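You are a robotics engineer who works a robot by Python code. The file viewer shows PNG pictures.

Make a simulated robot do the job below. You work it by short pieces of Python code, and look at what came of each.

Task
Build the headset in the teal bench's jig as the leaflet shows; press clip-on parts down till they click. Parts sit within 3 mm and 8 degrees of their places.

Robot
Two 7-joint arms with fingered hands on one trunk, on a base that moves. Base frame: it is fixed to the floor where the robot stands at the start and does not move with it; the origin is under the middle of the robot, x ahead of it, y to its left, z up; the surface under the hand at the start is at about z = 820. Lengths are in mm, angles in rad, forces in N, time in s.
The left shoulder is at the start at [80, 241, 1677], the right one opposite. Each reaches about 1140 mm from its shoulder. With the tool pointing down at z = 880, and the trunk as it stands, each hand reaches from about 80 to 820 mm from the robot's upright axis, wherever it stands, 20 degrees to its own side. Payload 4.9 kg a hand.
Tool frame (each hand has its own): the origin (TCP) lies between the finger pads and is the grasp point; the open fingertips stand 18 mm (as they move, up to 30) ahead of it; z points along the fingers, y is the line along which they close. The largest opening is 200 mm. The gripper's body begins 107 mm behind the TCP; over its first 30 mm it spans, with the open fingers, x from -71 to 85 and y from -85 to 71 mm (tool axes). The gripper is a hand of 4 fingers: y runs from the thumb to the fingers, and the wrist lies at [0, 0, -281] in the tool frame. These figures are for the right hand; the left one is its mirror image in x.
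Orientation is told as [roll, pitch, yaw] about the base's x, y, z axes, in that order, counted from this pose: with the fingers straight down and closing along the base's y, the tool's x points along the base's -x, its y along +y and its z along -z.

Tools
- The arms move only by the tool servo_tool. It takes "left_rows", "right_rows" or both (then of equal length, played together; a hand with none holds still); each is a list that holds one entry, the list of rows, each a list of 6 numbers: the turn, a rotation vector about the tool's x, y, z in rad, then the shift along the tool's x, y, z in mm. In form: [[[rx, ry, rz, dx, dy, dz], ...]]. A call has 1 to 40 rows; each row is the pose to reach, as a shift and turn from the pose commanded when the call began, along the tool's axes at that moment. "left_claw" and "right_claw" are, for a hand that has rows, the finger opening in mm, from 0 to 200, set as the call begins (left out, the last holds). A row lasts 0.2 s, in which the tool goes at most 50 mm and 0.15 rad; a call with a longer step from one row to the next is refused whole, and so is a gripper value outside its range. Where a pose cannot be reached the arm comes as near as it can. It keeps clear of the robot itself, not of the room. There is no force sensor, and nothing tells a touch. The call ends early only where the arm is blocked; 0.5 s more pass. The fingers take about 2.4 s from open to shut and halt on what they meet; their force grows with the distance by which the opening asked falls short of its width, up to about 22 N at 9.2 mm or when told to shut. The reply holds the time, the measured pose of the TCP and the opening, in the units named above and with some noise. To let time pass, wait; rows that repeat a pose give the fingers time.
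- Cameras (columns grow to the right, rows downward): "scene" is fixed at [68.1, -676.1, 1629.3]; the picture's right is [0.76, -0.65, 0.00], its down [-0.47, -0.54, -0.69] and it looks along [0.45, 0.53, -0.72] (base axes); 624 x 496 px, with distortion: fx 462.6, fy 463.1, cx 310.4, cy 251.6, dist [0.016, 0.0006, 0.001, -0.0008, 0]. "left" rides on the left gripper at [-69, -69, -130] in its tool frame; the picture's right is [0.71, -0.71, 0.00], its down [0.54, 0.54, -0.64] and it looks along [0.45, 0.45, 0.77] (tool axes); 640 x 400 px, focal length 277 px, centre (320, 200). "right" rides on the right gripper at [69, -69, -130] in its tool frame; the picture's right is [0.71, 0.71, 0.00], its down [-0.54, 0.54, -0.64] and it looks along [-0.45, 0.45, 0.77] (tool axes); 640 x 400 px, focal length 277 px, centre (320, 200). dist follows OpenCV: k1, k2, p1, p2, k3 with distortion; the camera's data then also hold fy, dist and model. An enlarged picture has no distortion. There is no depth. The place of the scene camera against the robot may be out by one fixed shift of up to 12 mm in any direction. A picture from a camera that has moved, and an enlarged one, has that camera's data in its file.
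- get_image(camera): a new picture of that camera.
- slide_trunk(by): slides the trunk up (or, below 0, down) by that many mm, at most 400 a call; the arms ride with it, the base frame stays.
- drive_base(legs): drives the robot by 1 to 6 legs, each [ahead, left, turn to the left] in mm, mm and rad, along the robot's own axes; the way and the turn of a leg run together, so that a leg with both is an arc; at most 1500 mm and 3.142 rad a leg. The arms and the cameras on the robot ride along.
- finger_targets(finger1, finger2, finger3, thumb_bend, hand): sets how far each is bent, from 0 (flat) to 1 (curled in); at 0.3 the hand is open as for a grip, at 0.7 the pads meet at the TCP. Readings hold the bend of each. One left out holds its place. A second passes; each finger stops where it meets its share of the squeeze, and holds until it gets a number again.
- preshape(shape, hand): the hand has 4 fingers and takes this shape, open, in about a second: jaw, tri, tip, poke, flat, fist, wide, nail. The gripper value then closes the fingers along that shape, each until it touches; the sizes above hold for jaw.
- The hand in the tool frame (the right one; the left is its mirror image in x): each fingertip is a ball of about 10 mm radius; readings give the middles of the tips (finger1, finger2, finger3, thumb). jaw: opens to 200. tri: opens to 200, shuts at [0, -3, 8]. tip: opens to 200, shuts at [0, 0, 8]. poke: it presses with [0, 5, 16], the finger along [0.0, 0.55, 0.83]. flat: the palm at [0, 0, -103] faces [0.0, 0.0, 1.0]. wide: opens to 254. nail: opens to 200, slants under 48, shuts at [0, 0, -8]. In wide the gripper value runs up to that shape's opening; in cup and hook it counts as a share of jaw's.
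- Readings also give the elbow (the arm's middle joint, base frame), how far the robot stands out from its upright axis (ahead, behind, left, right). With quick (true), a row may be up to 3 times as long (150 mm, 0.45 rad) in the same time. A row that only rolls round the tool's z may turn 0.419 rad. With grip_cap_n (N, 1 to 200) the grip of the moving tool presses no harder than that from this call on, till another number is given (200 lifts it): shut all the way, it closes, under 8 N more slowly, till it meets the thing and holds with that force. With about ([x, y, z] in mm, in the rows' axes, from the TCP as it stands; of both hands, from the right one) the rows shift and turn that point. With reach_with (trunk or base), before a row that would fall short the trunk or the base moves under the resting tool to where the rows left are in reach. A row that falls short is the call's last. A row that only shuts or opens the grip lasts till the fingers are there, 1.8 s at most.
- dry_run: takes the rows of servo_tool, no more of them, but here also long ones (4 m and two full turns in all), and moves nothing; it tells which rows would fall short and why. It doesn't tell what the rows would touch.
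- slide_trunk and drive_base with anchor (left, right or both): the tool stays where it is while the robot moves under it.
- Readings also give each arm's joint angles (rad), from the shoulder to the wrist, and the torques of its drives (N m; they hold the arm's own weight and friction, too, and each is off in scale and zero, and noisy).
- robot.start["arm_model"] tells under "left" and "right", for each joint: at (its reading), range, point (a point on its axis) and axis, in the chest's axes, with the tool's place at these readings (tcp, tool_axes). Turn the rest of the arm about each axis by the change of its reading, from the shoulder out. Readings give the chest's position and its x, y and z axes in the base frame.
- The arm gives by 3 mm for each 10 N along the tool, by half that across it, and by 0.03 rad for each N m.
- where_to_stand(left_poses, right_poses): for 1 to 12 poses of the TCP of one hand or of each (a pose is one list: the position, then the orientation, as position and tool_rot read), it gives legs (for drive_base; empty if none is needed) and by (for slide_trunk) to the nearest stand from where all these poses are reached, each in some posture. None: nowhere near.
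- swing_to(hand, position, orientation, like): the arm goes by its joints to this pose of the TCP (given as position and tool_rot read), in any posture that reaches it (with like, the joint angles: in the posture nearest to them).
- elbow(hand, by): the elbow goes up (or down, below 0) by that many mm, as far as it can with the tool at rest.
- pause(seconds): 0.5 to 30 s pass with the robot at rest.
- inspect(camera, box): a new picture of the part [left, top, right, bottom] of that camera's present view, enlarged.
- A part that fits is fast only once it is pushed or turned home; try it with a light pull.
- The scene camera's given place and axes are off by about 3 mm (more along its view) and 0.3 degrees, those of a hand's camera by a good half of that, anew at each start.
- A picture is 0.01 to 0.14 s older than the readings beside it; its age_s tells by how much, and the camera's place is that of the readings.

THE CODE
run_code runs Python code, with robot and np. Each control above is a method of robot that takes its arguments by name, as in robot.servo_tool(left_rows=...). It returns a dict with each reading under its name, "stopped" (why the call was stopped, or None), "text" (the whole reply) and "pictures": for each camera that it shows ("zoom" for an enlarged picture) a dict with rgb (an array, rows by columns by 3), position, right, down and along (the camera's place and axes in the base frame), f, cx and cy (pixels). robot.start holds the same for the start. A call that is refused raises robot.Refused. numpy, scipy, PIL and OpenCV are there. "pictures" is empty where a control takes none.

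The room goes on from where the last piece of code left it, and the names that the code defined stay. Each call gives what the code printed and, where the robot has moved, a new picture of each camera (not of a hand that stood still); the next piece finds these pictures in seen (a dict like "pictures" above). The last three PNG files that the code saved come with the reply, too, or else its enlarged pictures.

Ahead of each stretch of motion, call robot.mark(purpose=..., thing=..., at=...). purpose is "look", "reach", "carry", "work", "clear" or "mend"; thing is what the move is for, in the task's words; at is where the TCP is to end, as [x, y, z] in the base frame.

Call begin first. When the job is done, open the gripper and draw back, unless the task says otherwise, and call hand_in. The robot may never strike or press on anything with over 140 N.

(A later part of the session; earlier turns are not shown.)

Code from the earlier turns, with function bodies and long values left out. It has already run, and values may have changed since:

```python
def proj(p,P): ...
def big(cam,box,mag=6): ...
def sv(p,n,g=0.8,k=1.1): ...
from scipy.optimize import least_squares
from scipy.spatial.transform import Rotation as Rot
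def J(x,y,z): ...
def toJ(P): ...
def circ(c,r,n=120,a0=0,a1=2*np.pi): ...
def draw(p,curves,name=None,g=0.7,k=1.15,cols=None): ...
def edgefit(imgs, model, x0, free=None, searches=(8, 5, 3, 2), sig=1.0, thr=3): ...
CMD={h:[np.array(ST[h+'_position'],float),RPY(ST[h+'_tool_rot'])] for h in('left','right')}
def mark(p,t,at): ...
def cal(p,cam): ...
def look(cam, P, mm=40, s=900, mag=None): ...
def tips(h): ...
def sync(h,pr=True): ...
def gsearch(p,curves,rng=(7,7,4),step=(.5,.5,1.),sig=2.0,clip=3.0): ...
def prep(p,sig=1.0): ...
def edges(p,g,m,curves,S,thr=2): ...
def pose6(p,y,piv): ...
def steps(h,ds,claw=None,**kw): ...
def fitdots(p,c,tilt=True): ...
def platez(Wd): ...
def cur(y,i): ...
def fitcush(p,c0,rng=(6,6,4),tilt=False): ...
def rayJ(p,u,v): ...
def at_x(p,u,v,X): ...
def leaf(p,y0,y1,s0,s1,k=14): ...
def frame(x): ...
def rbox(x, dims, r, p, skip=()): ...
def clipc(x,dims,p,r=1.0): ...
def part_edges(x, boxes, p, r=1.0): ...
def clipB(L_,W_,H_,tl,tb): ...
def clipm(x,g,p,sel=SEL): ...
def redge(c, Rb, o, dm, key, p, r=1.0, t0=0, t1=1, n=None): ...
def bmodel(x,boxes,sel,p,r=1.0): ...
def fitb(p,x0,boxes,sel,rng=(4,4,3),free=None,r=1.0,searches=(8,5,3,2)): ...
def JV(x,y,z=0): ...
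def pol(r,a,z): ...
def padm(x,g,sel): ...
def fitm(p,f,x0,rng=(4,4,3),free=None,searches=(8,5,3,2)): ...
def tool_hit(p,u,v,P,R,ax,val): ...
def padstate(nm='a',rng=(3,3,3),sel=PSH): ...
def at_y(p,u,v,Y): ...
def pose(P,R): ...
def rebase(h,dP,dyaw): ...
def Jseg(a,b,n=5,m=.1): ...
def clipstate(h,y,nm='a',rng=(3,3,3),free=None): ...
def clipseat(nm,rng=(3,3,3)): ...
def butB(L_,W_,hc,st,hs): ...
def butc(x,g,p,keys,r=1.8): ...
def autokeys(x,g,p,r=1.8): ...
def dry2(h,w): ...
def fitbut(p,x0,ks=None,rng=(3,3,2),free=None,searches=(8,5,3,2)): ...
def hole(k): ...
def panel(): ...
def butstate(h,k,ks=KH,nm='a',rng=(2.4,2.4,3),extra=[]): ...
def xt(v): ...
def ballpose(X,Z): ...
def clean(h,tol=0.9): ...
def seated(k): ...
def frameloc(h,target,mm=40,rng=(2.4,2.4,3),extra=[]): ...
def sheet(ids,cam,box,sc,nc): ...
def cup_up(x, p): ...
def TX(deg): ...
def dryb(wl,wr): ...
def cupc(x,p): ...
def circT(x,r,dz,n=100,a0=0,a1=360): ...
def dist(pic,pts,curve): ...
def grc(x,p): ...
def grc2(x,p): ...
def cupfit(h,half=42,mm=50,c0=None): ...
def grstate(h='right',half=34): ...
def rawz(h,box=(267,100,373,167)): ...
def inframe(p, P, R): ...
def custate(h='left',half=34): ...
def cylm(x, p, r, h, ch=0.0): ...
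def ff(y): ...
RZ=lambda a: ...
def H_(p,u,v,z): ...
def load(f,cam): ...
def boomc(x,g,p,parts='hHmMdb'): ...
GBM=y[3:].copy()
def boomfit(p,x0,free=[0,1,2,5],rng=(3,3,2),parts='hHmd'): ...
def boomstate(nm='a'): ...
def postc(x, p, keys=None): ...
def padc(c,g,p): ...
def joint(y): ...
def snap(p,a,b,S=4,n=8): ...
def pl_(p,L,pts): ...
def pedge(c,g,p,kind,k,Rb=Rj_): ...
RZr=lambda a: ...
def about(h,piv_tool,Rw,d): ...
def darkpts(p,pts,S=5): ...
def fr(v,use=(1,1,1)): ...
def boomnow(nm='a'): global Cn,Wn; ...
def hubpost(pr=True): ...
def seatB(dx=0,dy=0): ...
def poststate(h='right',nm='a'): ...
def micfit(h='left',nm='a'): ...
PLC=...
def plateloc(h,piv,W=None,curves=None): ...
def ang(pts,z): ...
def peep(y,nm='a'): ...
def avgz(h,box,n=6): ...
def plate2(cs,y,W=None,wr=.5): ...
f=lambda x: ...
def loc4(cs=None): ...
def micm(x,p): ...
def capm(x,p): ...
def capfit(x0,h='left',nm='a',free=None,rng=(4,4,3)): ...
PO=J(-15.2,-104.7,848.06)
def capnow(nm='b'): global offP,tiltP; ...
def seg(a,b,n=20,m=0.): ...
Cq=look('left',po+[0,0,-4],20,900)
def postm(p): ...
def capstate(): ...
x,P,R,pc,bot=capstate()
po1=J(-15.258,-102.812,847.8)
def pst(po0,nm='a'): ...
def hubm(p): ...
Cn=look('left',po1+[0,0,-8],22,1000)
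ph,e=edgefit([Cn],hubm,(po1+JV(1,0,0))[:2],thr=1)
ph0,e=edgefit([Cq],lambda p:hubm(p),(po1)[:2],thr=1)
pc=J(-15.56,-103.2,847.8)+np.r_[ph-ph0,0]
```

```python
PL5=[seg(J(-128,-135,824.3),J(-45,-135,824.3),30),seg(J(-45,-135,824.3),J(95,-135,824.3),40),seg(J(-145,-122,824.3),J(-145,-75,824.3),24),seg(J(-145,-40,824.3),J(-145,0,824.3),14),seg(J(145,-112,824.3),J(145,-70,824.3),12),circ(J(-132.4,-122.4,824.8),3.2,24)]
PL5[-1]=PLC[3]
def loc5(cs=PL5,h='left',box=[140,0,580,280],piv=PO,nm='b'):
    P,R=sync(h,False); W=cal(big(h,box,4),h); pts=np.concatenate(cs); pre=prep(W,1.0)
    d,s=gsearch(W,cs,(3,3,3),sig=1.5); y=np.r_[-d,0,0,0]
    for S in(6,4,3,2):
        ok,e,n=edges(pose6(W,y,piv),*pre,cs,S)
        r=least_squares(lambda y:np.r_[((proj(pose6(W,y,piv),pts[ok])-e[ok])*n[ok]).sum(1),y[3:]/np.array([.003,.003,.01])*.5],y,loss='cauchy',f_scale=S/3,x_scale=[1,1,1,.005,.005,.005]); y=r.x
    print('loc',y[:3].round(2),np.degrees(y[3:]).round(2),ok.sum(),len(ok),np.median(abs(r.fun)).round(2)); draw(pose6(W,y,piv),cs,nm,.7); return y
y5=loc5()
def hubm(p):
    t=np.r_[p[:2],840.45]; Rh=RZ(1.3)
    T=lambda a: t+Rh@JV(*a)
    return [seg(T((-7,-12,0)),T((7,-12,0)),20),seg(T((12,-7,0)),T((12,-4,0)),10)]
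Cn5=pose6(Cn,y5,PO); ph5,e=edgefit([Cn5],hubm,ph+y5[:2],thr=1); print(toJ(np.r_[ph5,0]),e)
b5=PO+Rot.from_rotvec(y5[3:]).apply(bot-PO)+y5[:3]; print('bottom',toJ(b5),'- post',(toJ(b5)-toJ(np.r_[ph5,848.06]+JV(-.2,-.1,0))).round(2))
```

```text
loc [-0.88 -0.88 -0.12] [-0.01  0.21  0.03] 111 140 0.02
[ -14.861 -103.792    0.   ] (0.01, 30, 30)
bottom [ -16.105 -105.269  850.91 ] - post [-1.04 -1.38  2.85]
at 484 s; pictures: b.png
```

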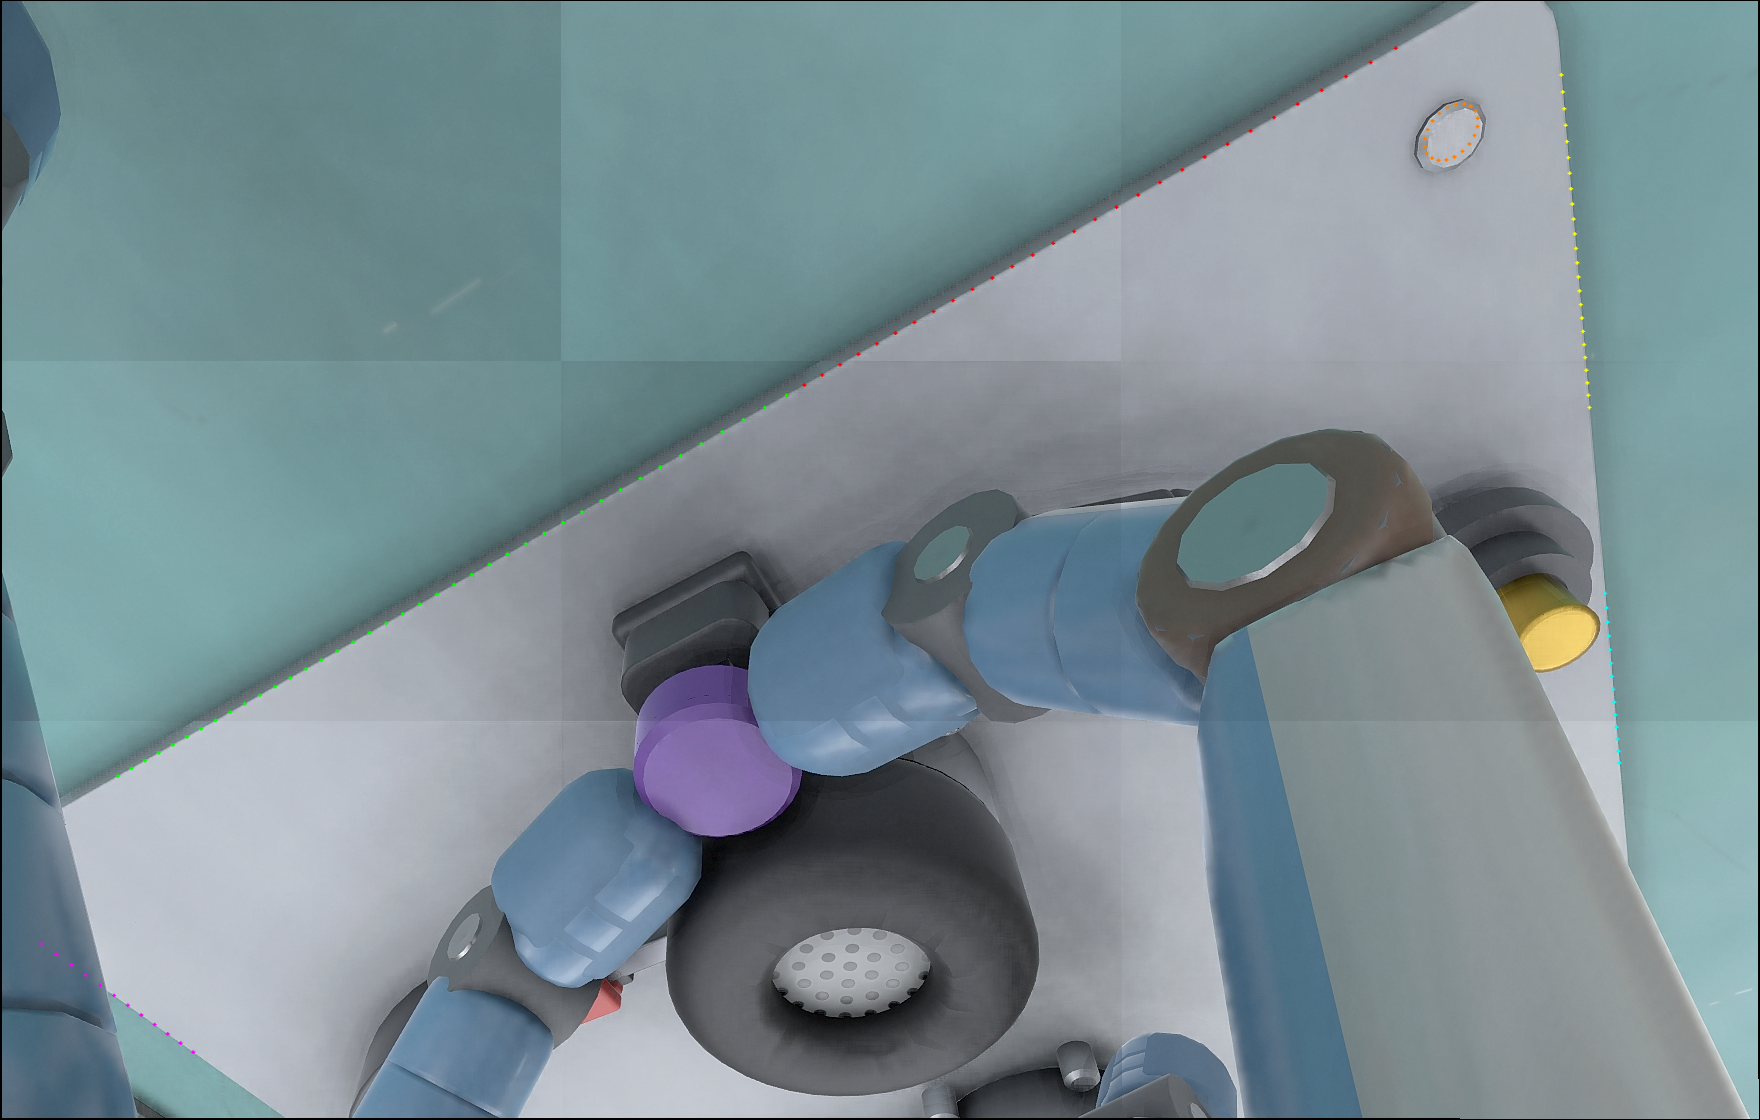

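```python
def capseat():
    x,P,R=capnow('c'); y5=loc5(nm='b')
    Cn=pose6(look('left',PO+[0,0,-6],24,1000),y5,PO)
    T=lambda v:PO+Rot.from_rotvec(y5[3:]).apply(v-PO)+y5[:3]
    top=T(x[:3]); bot=T(x[:3]+Rot.from_rotvec([x[3],x[4],0]).apply([0,0,-11.9]))
    print('cap top',toJ(top).round(2),'bottom - hub top',(toJ(bot)-np.array([-15.06,-103.9,840.45])).round(2),'TCP true-cmd',(T(P)-CMD['left'][0]).round(2))
    draw(Cn,hubm(ph5),'a',.5); return x,P,R
d=JV(1.0,1.15,0)
steps('left',[d+[0,0,-1],d+[0,0,-3],d+[0,0,-5],d+[0,0,-7]])
x,P,R=capseat(); tips('left')
```

```text
left t 485.4 pos [ 421.  -107.3  848.7] rot [  0.    -0.4  -83.37] err [-3.2  2.2  1.3] [-0.4  -0.05 -0.31] w 20.1 stop None
cap [ -12.78 -101.36  853.49] [-1.  -1.2] (0.36, 48, 64) in tool [ 0.4   2.71 -5.1 ] P-cmd [-3.09  1.15  1.  ]
loc [ 0.35 -0.74  0.24] [-0.04  0.04  0.1 ] 114 140 0.03
cap top [ -12.34 -102.03  853.73] bottom - hub top [2.99 1.69 1.38] TCP true-cmd [-2.75  0.41  1.23]
left w 20.1 [[-114.5, 0.6, 7.4], [0.0, 20.3, -8.0], [124.1, -0.2, 4.0], [-0.2, -17.6, -9.5]] [0.26, 0.71, 0.19, 0.61]
at 485 s; pictures: scene, left, c.png, b.png, a.png
```

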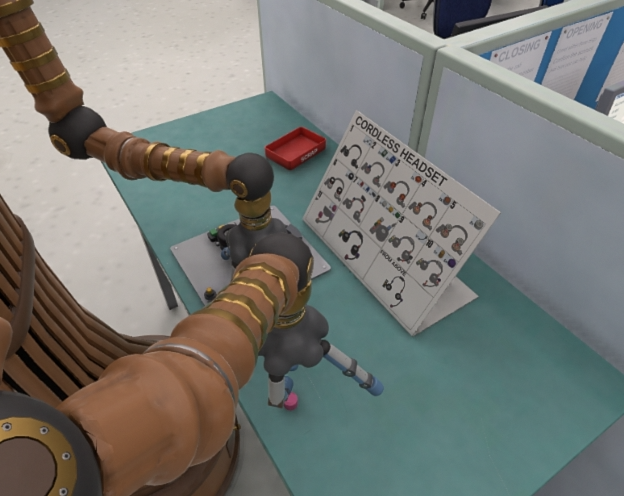

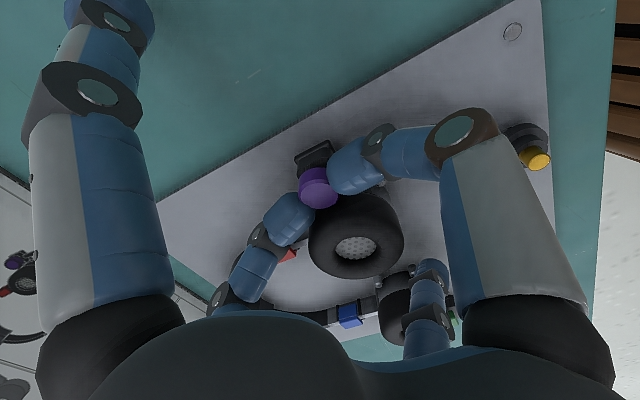

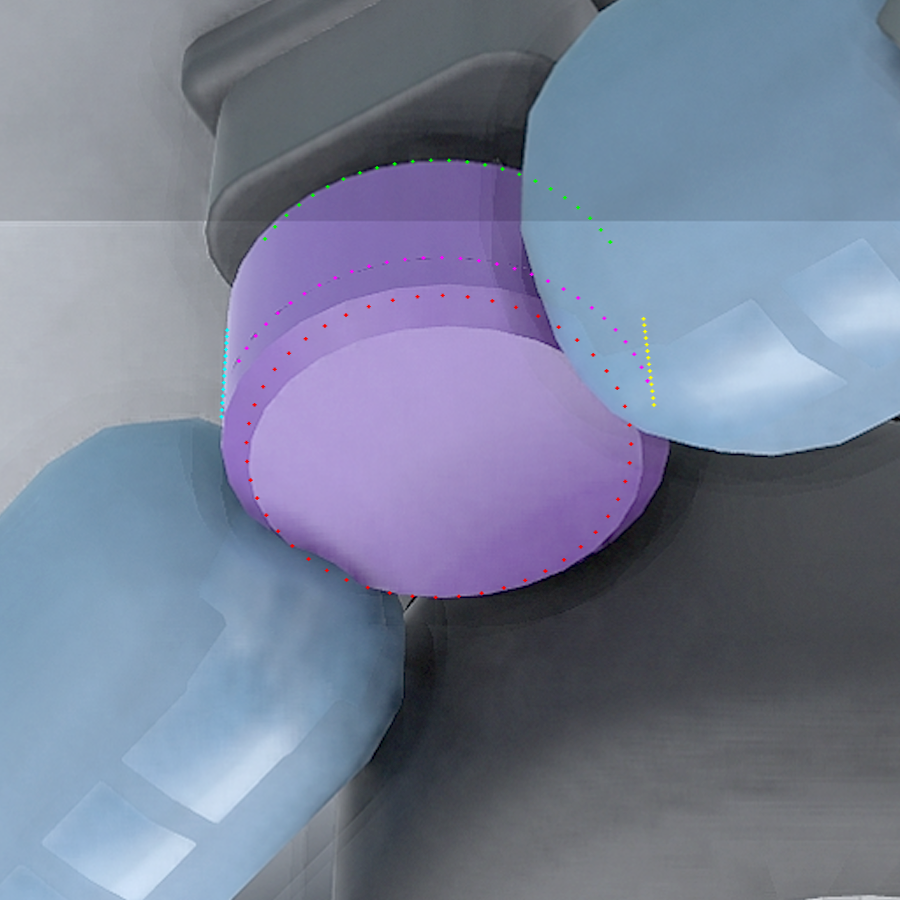

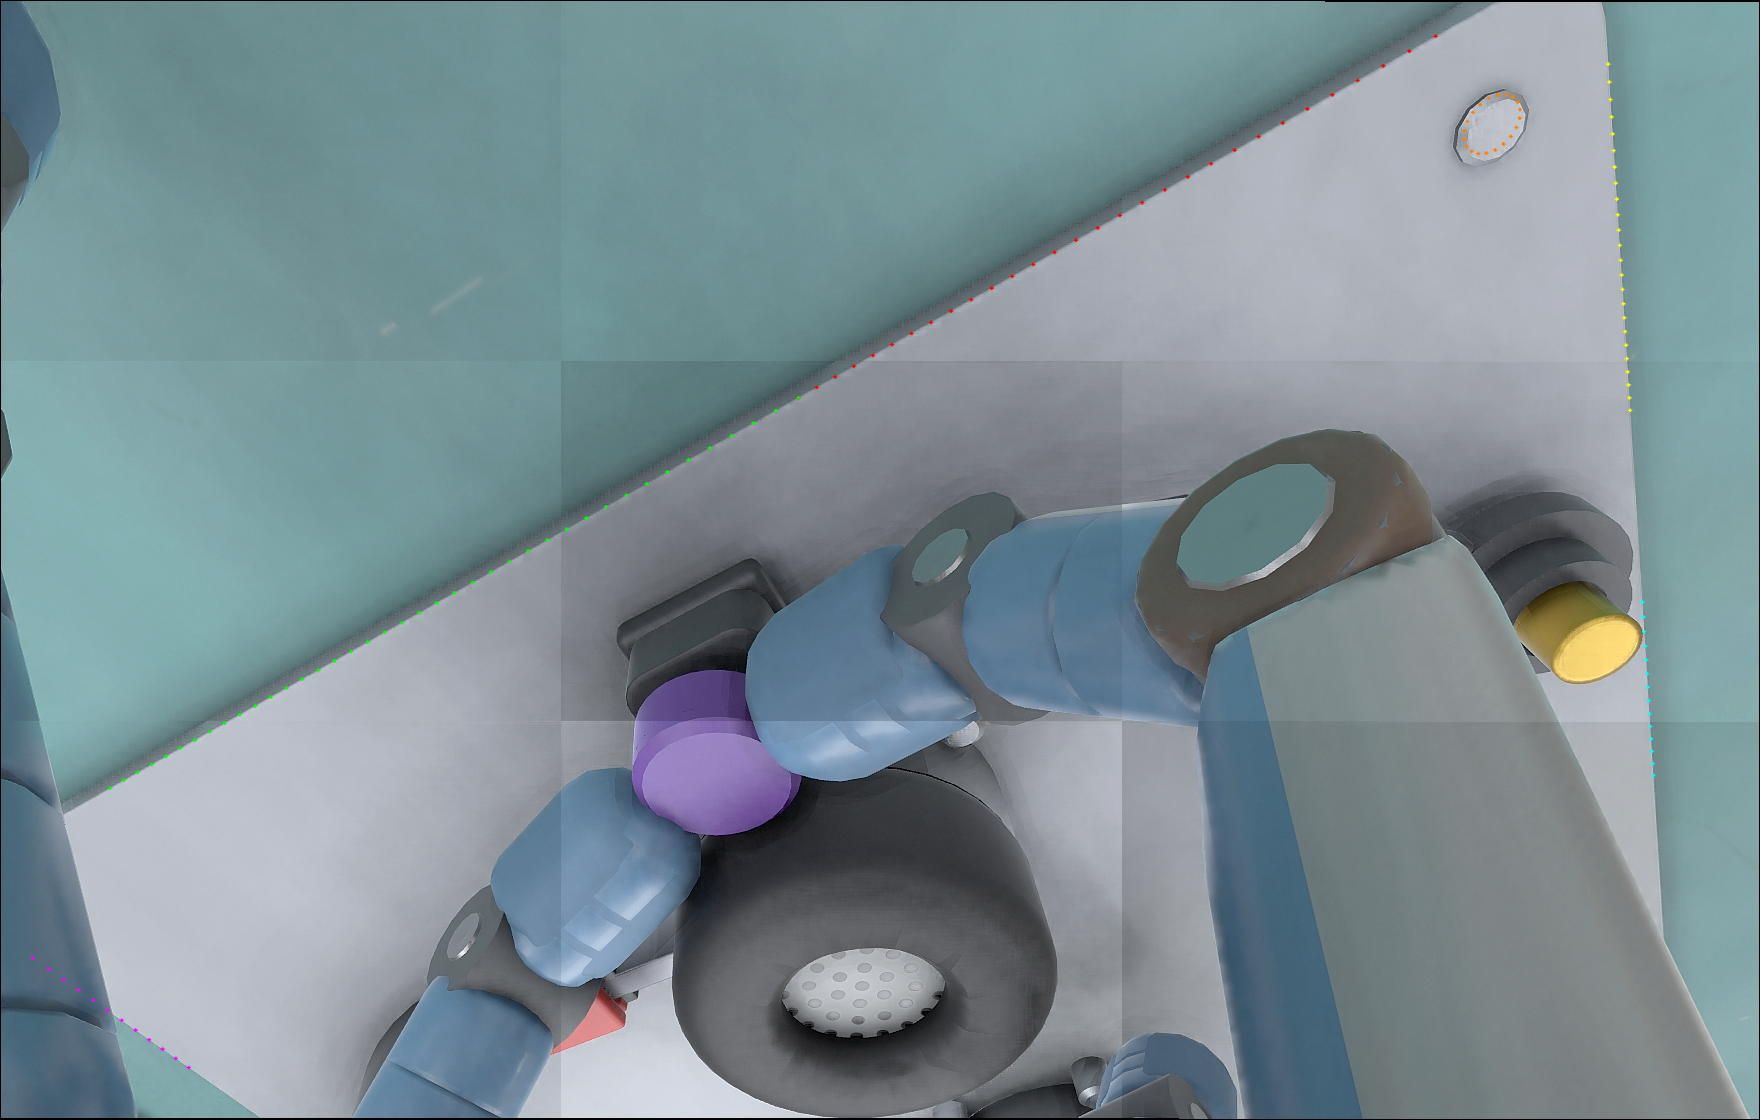

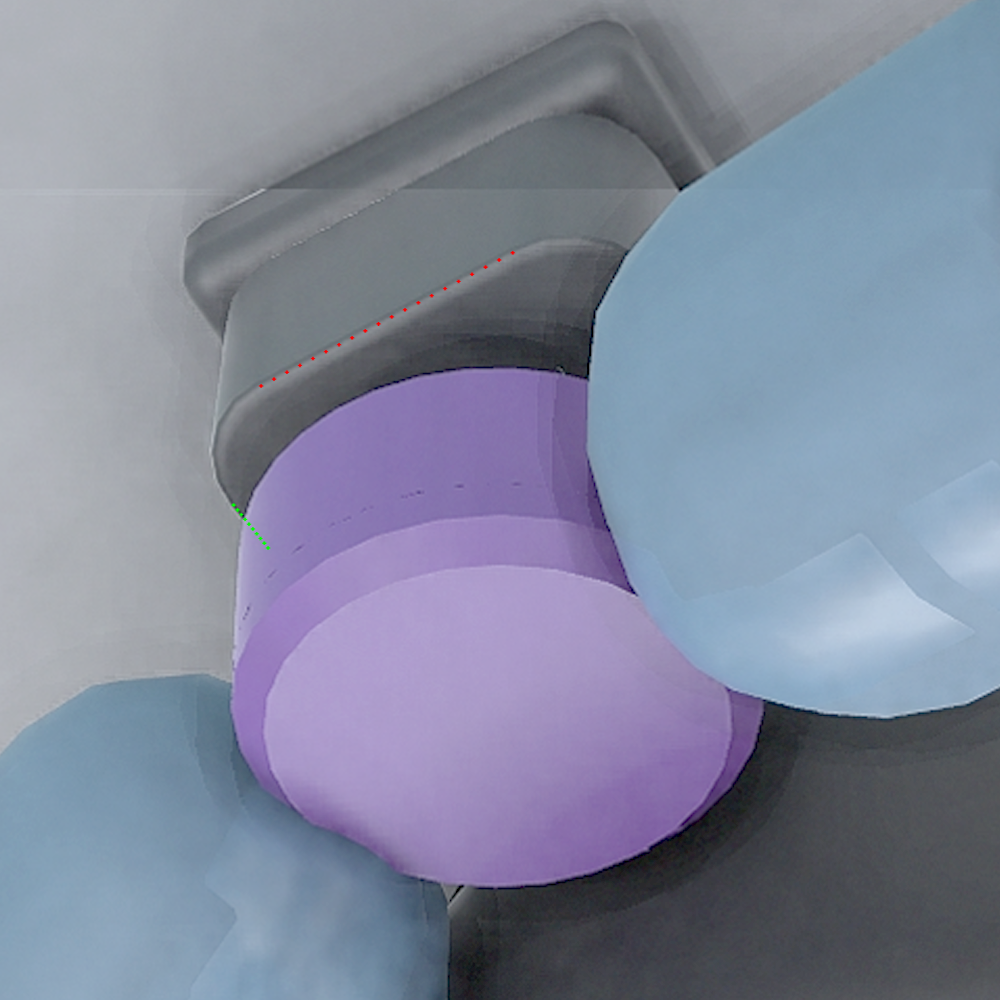

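```python
P,R=sync('left',False); y5=loc5(nm='b')
C=pose6(look('left',P+R@np.array([-1.2,.2,-8.5]),22,1000),y5,PO)
P5=PO+Rot.from_rotvec(y5[3:]).apply(P-PO)+y5[:3]
def capm2(x,p):
    Rb=Rot.from_rotvec([x[3],x[4],0]).as_matrix(); o=Rb.T@(p['position']-x[:3]); az=np.degrees(np.arctan2(o[1],o[0]))
    return [circT(x,10.55,0,50),circT(x,12,-1.4,30,az-75,az+75),circT(x,11.85,-11.7,30,az-70,az+70)]
best=None
for tl in (6,10,14):
    ax=JV(-np.sin(np.radians(60)),np.cos(np.radians(60)),0)*np.radians(tl)
    x0=np.r_[P5+R@np.array([-1.2,.2,-8.5]),ax[:2]]
    d,s=gsearch(C,capm2(x0,C),(2,2,2)); x0[:3]+=d
    xx,e=edgefit([C],lambda x:capm2(x,C),x0,thr=1); print(toJ(xx[:3]).round(2),np.degrees(xx[3:]).round(1),e)
    if best is None or e[1]>best[0]: best=(e[1],xx)
xx=best[1]; draw(C,capm2(xx,C),'a',.6)
nrm=Rot.from_rotvec([xx[3],xx[4],0]).apply([0,0,1]); bot=xx[:3]-11.9*nrm
print('normal jig',(toJ(J(0,0,0)+nrm)).round(3),'bottom',toJ(bot).round(2),'in tool',(R.T@(xx[:3]-P5)).round(2),'TCP',toJ(P5).round(2))
```

```text
loc [ 0.33 -0.74  0.23] [-0.04  0.03  0.1 ] 113 140 0.03
[ -12.91 -102.4   855.79] [-5.8  4.1] (0.5, 59, 77)
[ -12.92 -102.43  855.86] [-5.8  4.5] (0.53, 59, 76)
[ -13.03 -102.55  856.16] [-6.4  4.8] (0.28, 59, 70)
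normal jig [0.056 0.109 0.992] bottom [ -13.58 -103.7   843.98] in tool [ 0.18  2.09 -7.17] TCP [ -14.89 -103.16  848.62]
at 485 s; pictures: b.png, a.png
```

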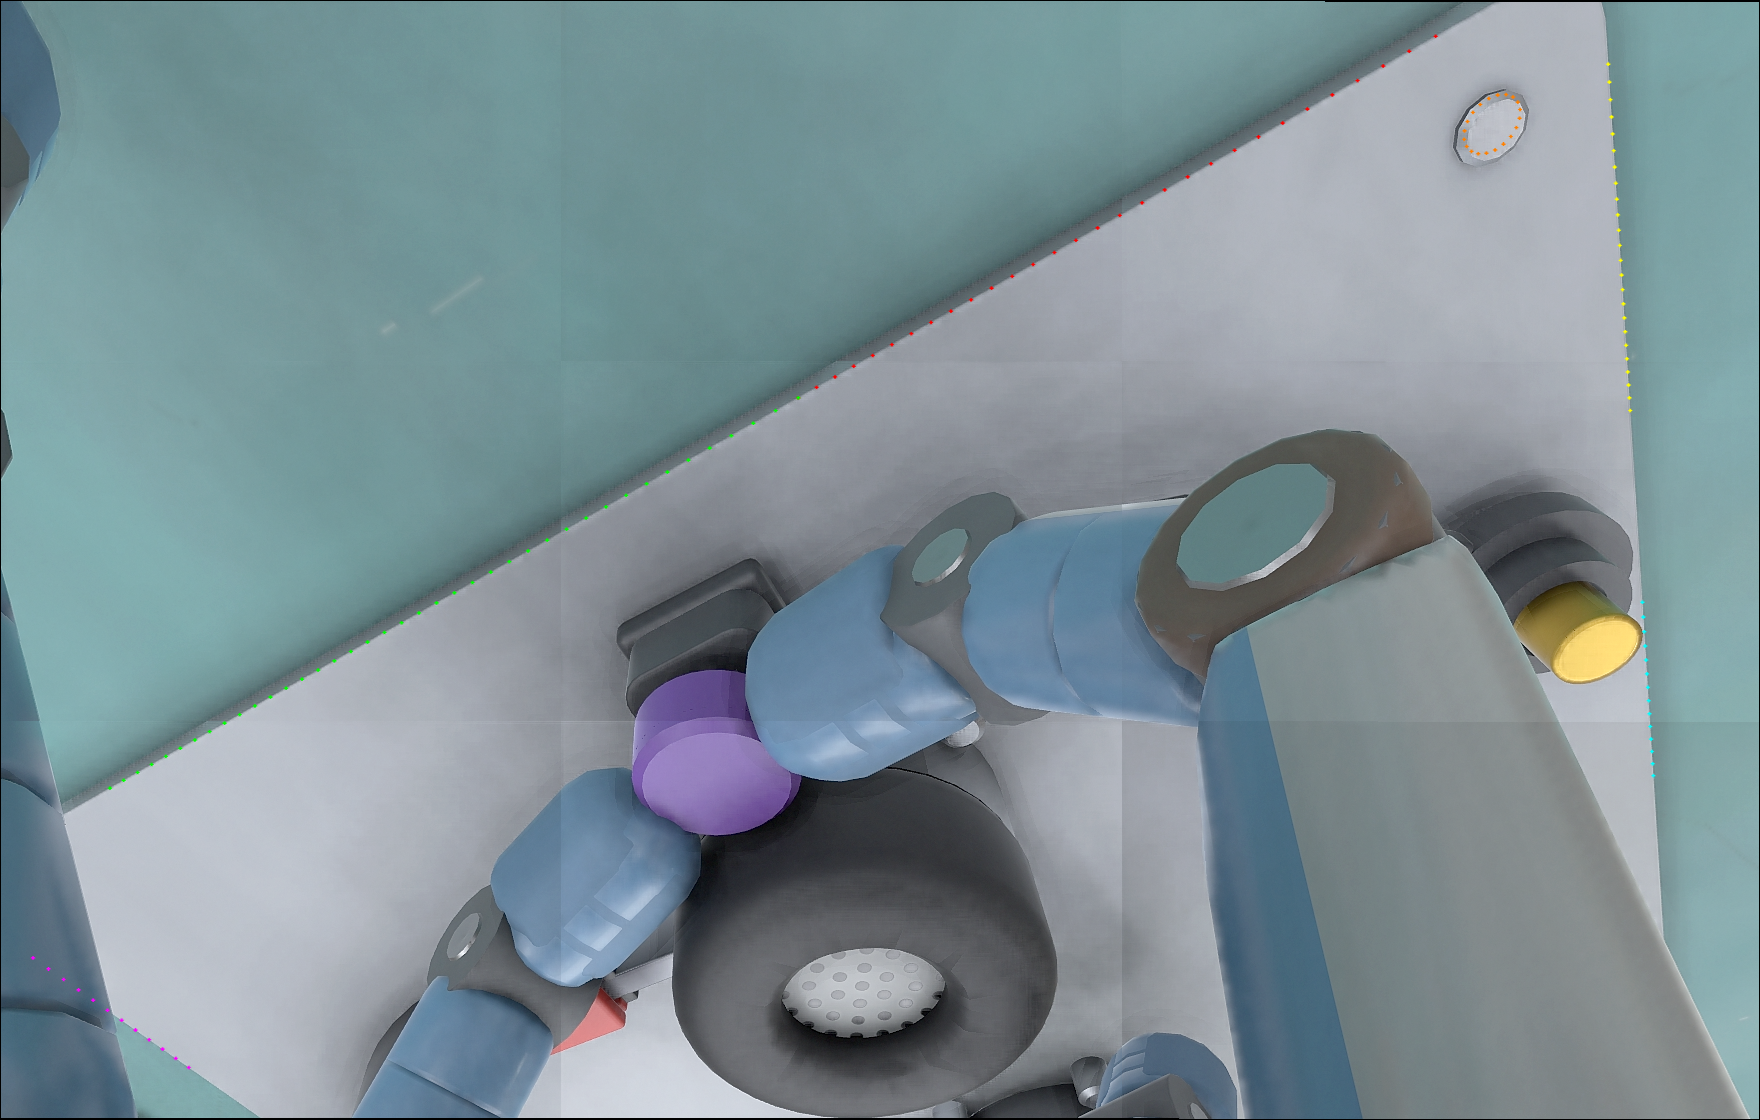

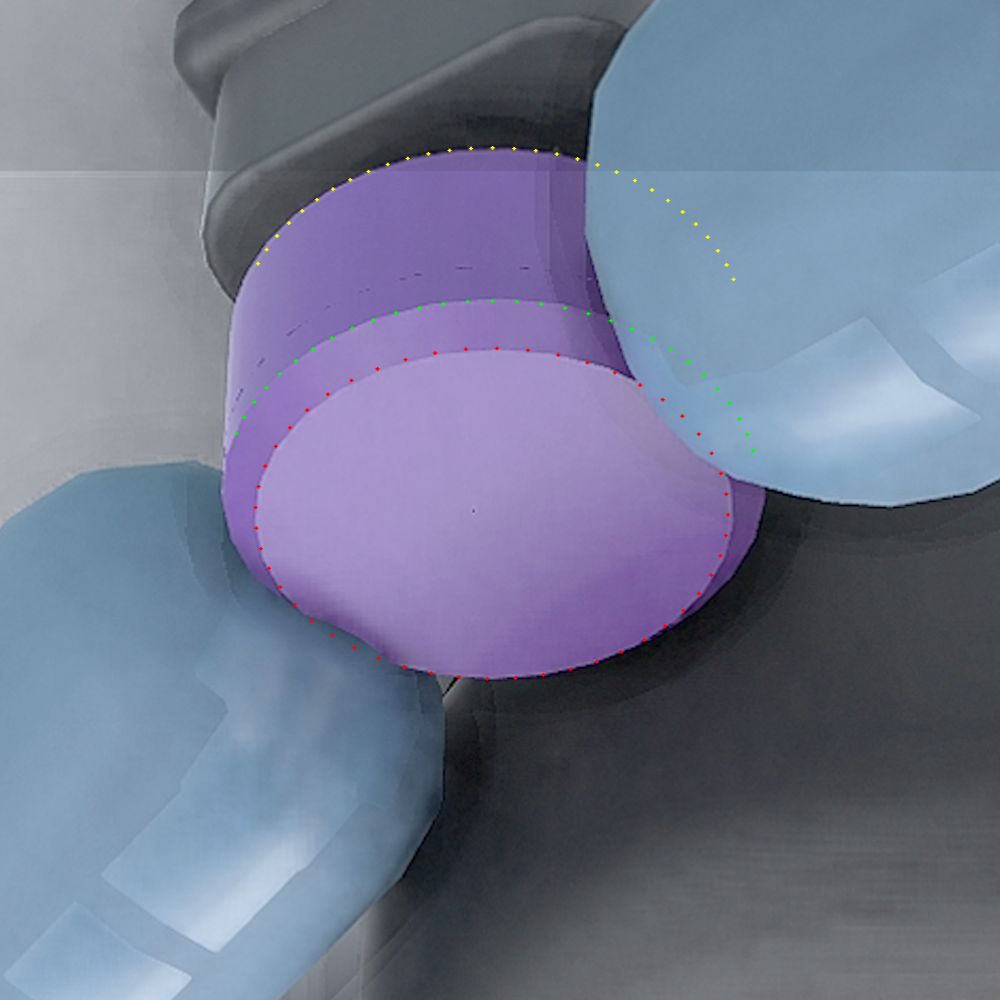

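```python
def capm3(x,p,g=(10.6,12.0,1.4,11.9)):
    Rb=Rot.from_rotvec([x[3],x[4],0]).as_matrix(); o=Rb.T@(p['position']-x[:3]); az=np.degrees(np.arctan2(o[1],o[0]))
    r0,r1,ch,h=g
    return [circT(x,r0,0,30,az-25+SG*45,az+25+SG*45+SG*30) if False else circT(x,r0,0,40,az+AA[0],az+AA[1]),circT(x,r0,0,30,az+AA[2],az+AA[3]),circT(x,r1,-ch,30,az+AA[4],az+AA[5]),circT(x,r1,-h,30,az+AA[6],az+AA[7]),circT(x,r1,-ch,14,az+AA[8],az+AA[9])]
AA=[-25,105,170,270,-20,70,-15,60,245,270]
draw(C,capm3(xx,C),'a',.6)
```

```text
at 485 s; pictures: a.png
```

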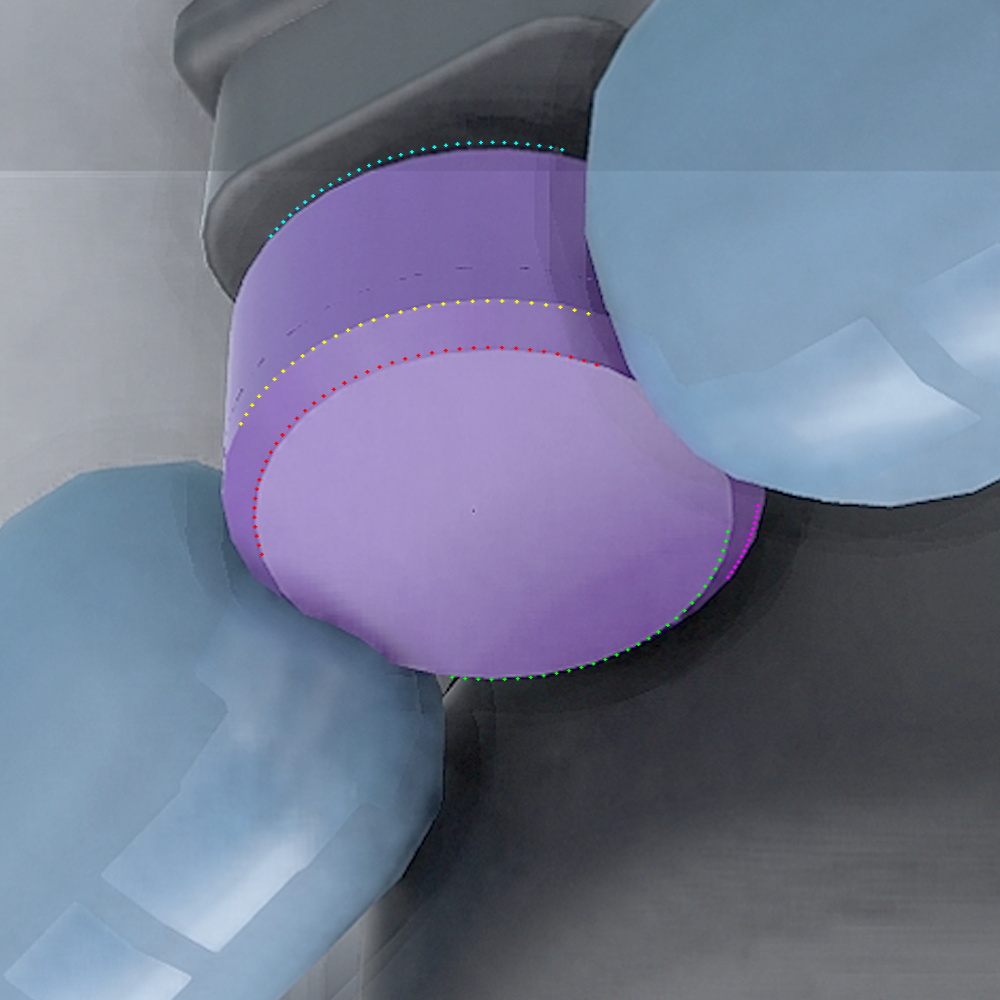

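```python
AA=[-25,105,180,270,-20,70,-15,60,245,272]
g3=(10.55,12.0,1.45,11.75)
def fit3(C,x0,nm):
    xx=np.array(x0,float)
    for k in range(2): xx,e=edgefit([C],lambda x:capm3(x,C,g3),xx,thr=.7,searches=(8,6,4,3))
    nrm=Rot.from_rotvec([xx[3],xx[4],0]).apply([0,0,1]); bot=xx[:3]-11.9*nrm
    print('top',toJ(xx[:3]).round(2),'normal',np.degrees(toJ(J(0,0,0)+nrm)[:2]).round(1),'bottom',toJ(bot).round(2),e); draw(C,capm3(xx,C,g3),nm,.6); return xx,bot
xx,bot=fit3(C,xx,'a'); print('in tool',(R.T@(xx[:3]-P5)).round(2))
xo,bo=fit3(Cn5,np.r_[b5+[-.2,.3,11.9],np.radians([-1.4,-.9])],'b')
```

```text
top [ -13.47 -103.11  856.94] normal [3.2 7.2] bottom [ -14.15 -104.6   845.15] (0.65, 90, 132)
in tool [-0.38  1.37 -8.32]
top [ -15.71 -104.18  861.8 ] normal [-2.5 -1.3] bottom [ -15.2  -103.91  849.92] (0.79, 79, 131)
at 485 s; pictures: a.png, b.png
```

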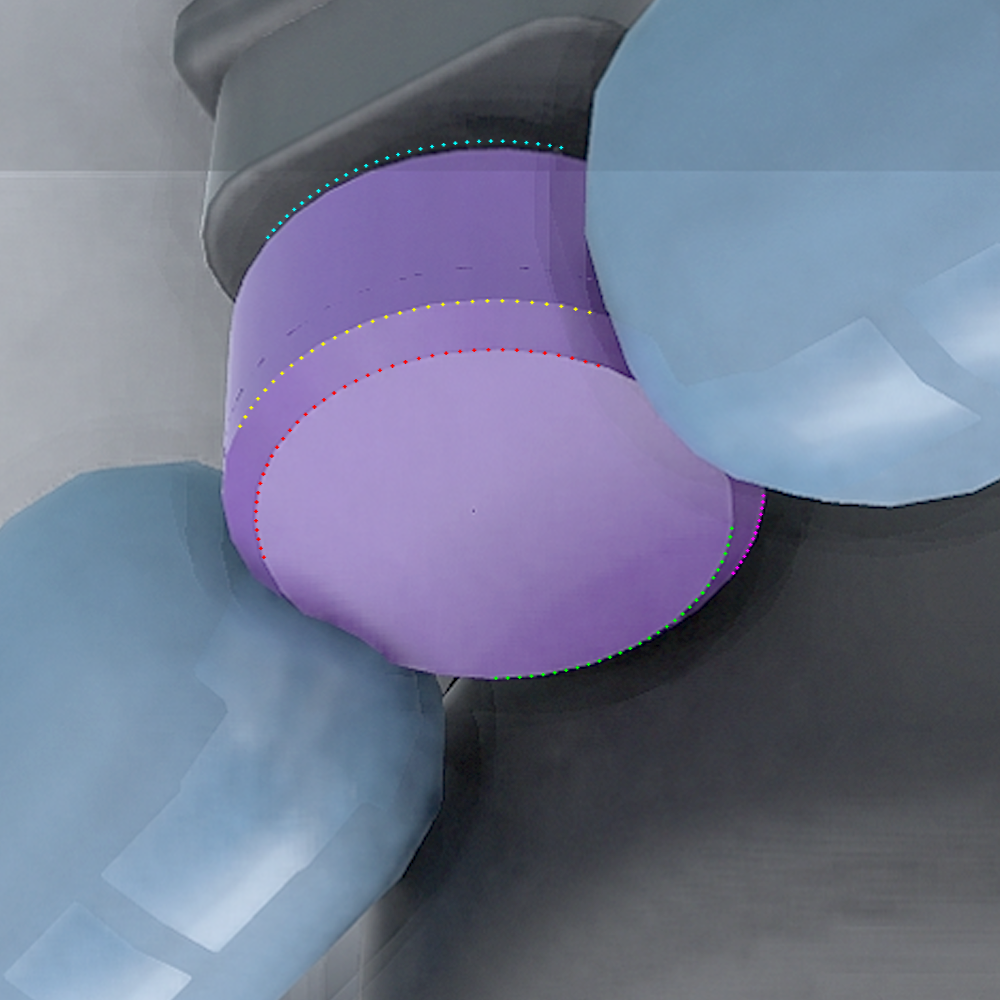

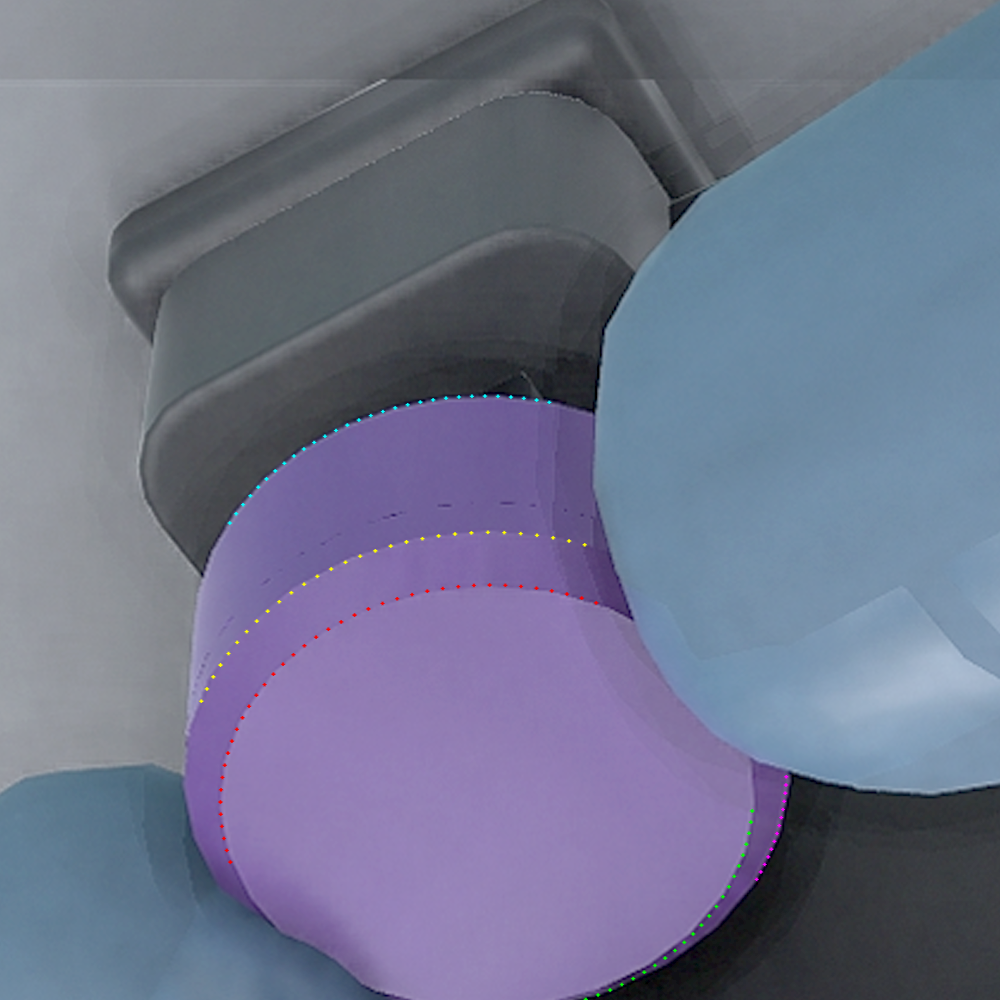

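```python
def capseat(x0):
    P,R=sync('left',False); y5=loc5(nm='b')
    P5=PO+Rot.from_rotvec(y5[3:]).apply(P-PO)+y5[:3]
    C=pose6(look('left',P+R@np.array([-1.2,.2,-6.5]),24,1000),y5,PO)
    best=None
    for k in (1,.5,0):
        xs=np.r_[P5+R@np.array([-1.0,.6,-8.6]),x0[3:5]*k]; d,s=gsearch(C,capm3(xs,C,g3),(2,2,1)); xs[:3]+=d
        for i in range(2): xs,e=edgefit([C],lambda x:capm3(x,C,g3),xs,thr=.7,searches=(8,6,4,3))
        if best is None or e[1]>best[0]: best=(e[1],xs)
    xx,bot=fit3(C,best[1],'a'); print('in tool',(R.T@(xx[:3]-P5)).round(2),'TCP',toJ(P5).round(2),'true-cmd',(P5-CMD['left'][0]).round(2))
    draw(C,capm3(xx,C,g3)+hubm(ph5),'a',.55); import os; os.remove('b.png'); return xx
d=JV(-1.4,-.7,0)
steps('left',[d*.5,d,d])
xx=capseat(xx); tips('left')
```

```text
left t 486.0 pos [ 419.7 -108.3  849.3] rot [  0.4   -0.06 -83.31] err [-3.   1.7  1.9] [-0.01 -0.41 -0.25] w 19.6 stop None
loc [ 2.05 -0.77  1.83] [-0.37  0.85  0.24] 119 140 0.03
top [ -12.76 -104.19  855.84] normal [ 3.6 -1. ] bottom [ -13.51 -103.99  843.96] (0.86, 82, 142)
in tool [-0.11  1.95 -6.79] TCP [ -14.64 -104.58  849.04] true-cmd [-1.24 -0.53  1.64]
left w 19.6 [[-114.5, 0.6, 7.4], [-0.2, 19.6, -7.0], [124.1, -0.2, 4.0], [0.5, -18.3, -8.9]] [0.26, 0.71, 0.19, 0.61]
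at 486 s; pictures: scene, a.png
```

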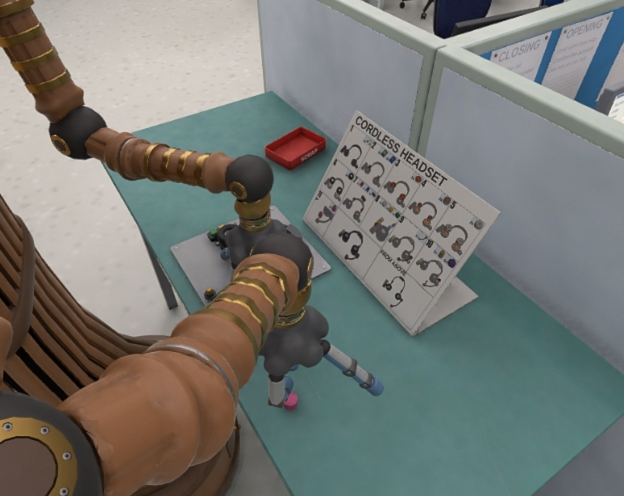

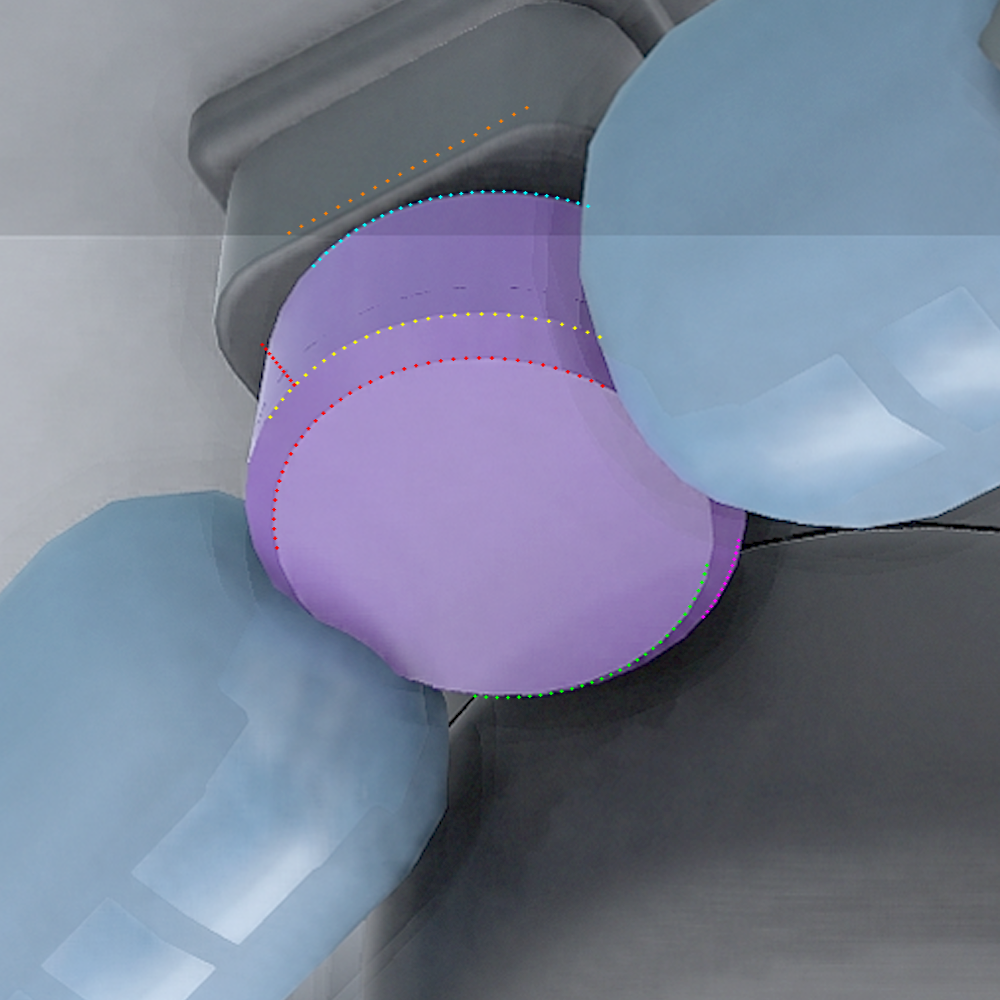

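```python
PL6=PL5[:4]+[seg(J(145,-100,824.3),J(145,-72,824.3),12)]
def loc6(cs=PL6,h='left',box=[140,0,600,280],piv=PO,nm='b'):
    P,R=sync(h,False); W=cal(big(h,box,4),h); pts=np.concatenate(cs); pre=prep(W,1.0); res=[]
    d,s=gsearch(W,cs,(3,3,3),sig=1.5)
    for y in [np.r_[-d,0,0,0],np.zeros(6),np.r_[-1,-1,0,0,0,0],np.r_[0,-1,-1,0,0,0]]:
        for S in(8,6,4,3,2):
            ok,e,n=edges(pose6(W,y,piv),*pre,cs,S)
            r=least_squares(lambda y:np.r_[((proj(pose6(W,y,piv),pts[ok])-e[ok])*n[ok]).sum(1),y[3:]/np.array([.003,.003,.01])*1.0],y,loss='cauchy',f_scale=S/3,x_scale=[1,1,1,.005,.005,.005]); y=r.x
        sc=(abs(r.fun[:-3])<.5).sum()-20*np.linalg.norm(np.degrees(y[3:])); res.append((sc,y)); print('  ',round(sc,1),y[:3].round(2),np.degrees(y[3:]).round(2),ok.sum())
    y=max(res,key=lambda a:a[0])[1]; draw(pose6(W,y,piv),cs+[PLC[3]]+hubm(ph5),nm,.7); return y
y6=loc6()
sv(look('left',J(-15,-70,855),45,1000),'a',.5)
```

```text
110.4 [ 0.15 -0.17  0.53] [ 0.    0.   -0.03] 111
   110.5 [ 0.14 -0.17  0.53] [ 0.    0.   -0.03] 111
   110.5 [ 0.15 -0.17  0.53] [ 0.    0.   -0.03] 111
   110.4 [ 0.14 -0.16  0.53] [ 0.    0.   -0.03] 111
at 486 s; pictures: b.png, a.png
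```

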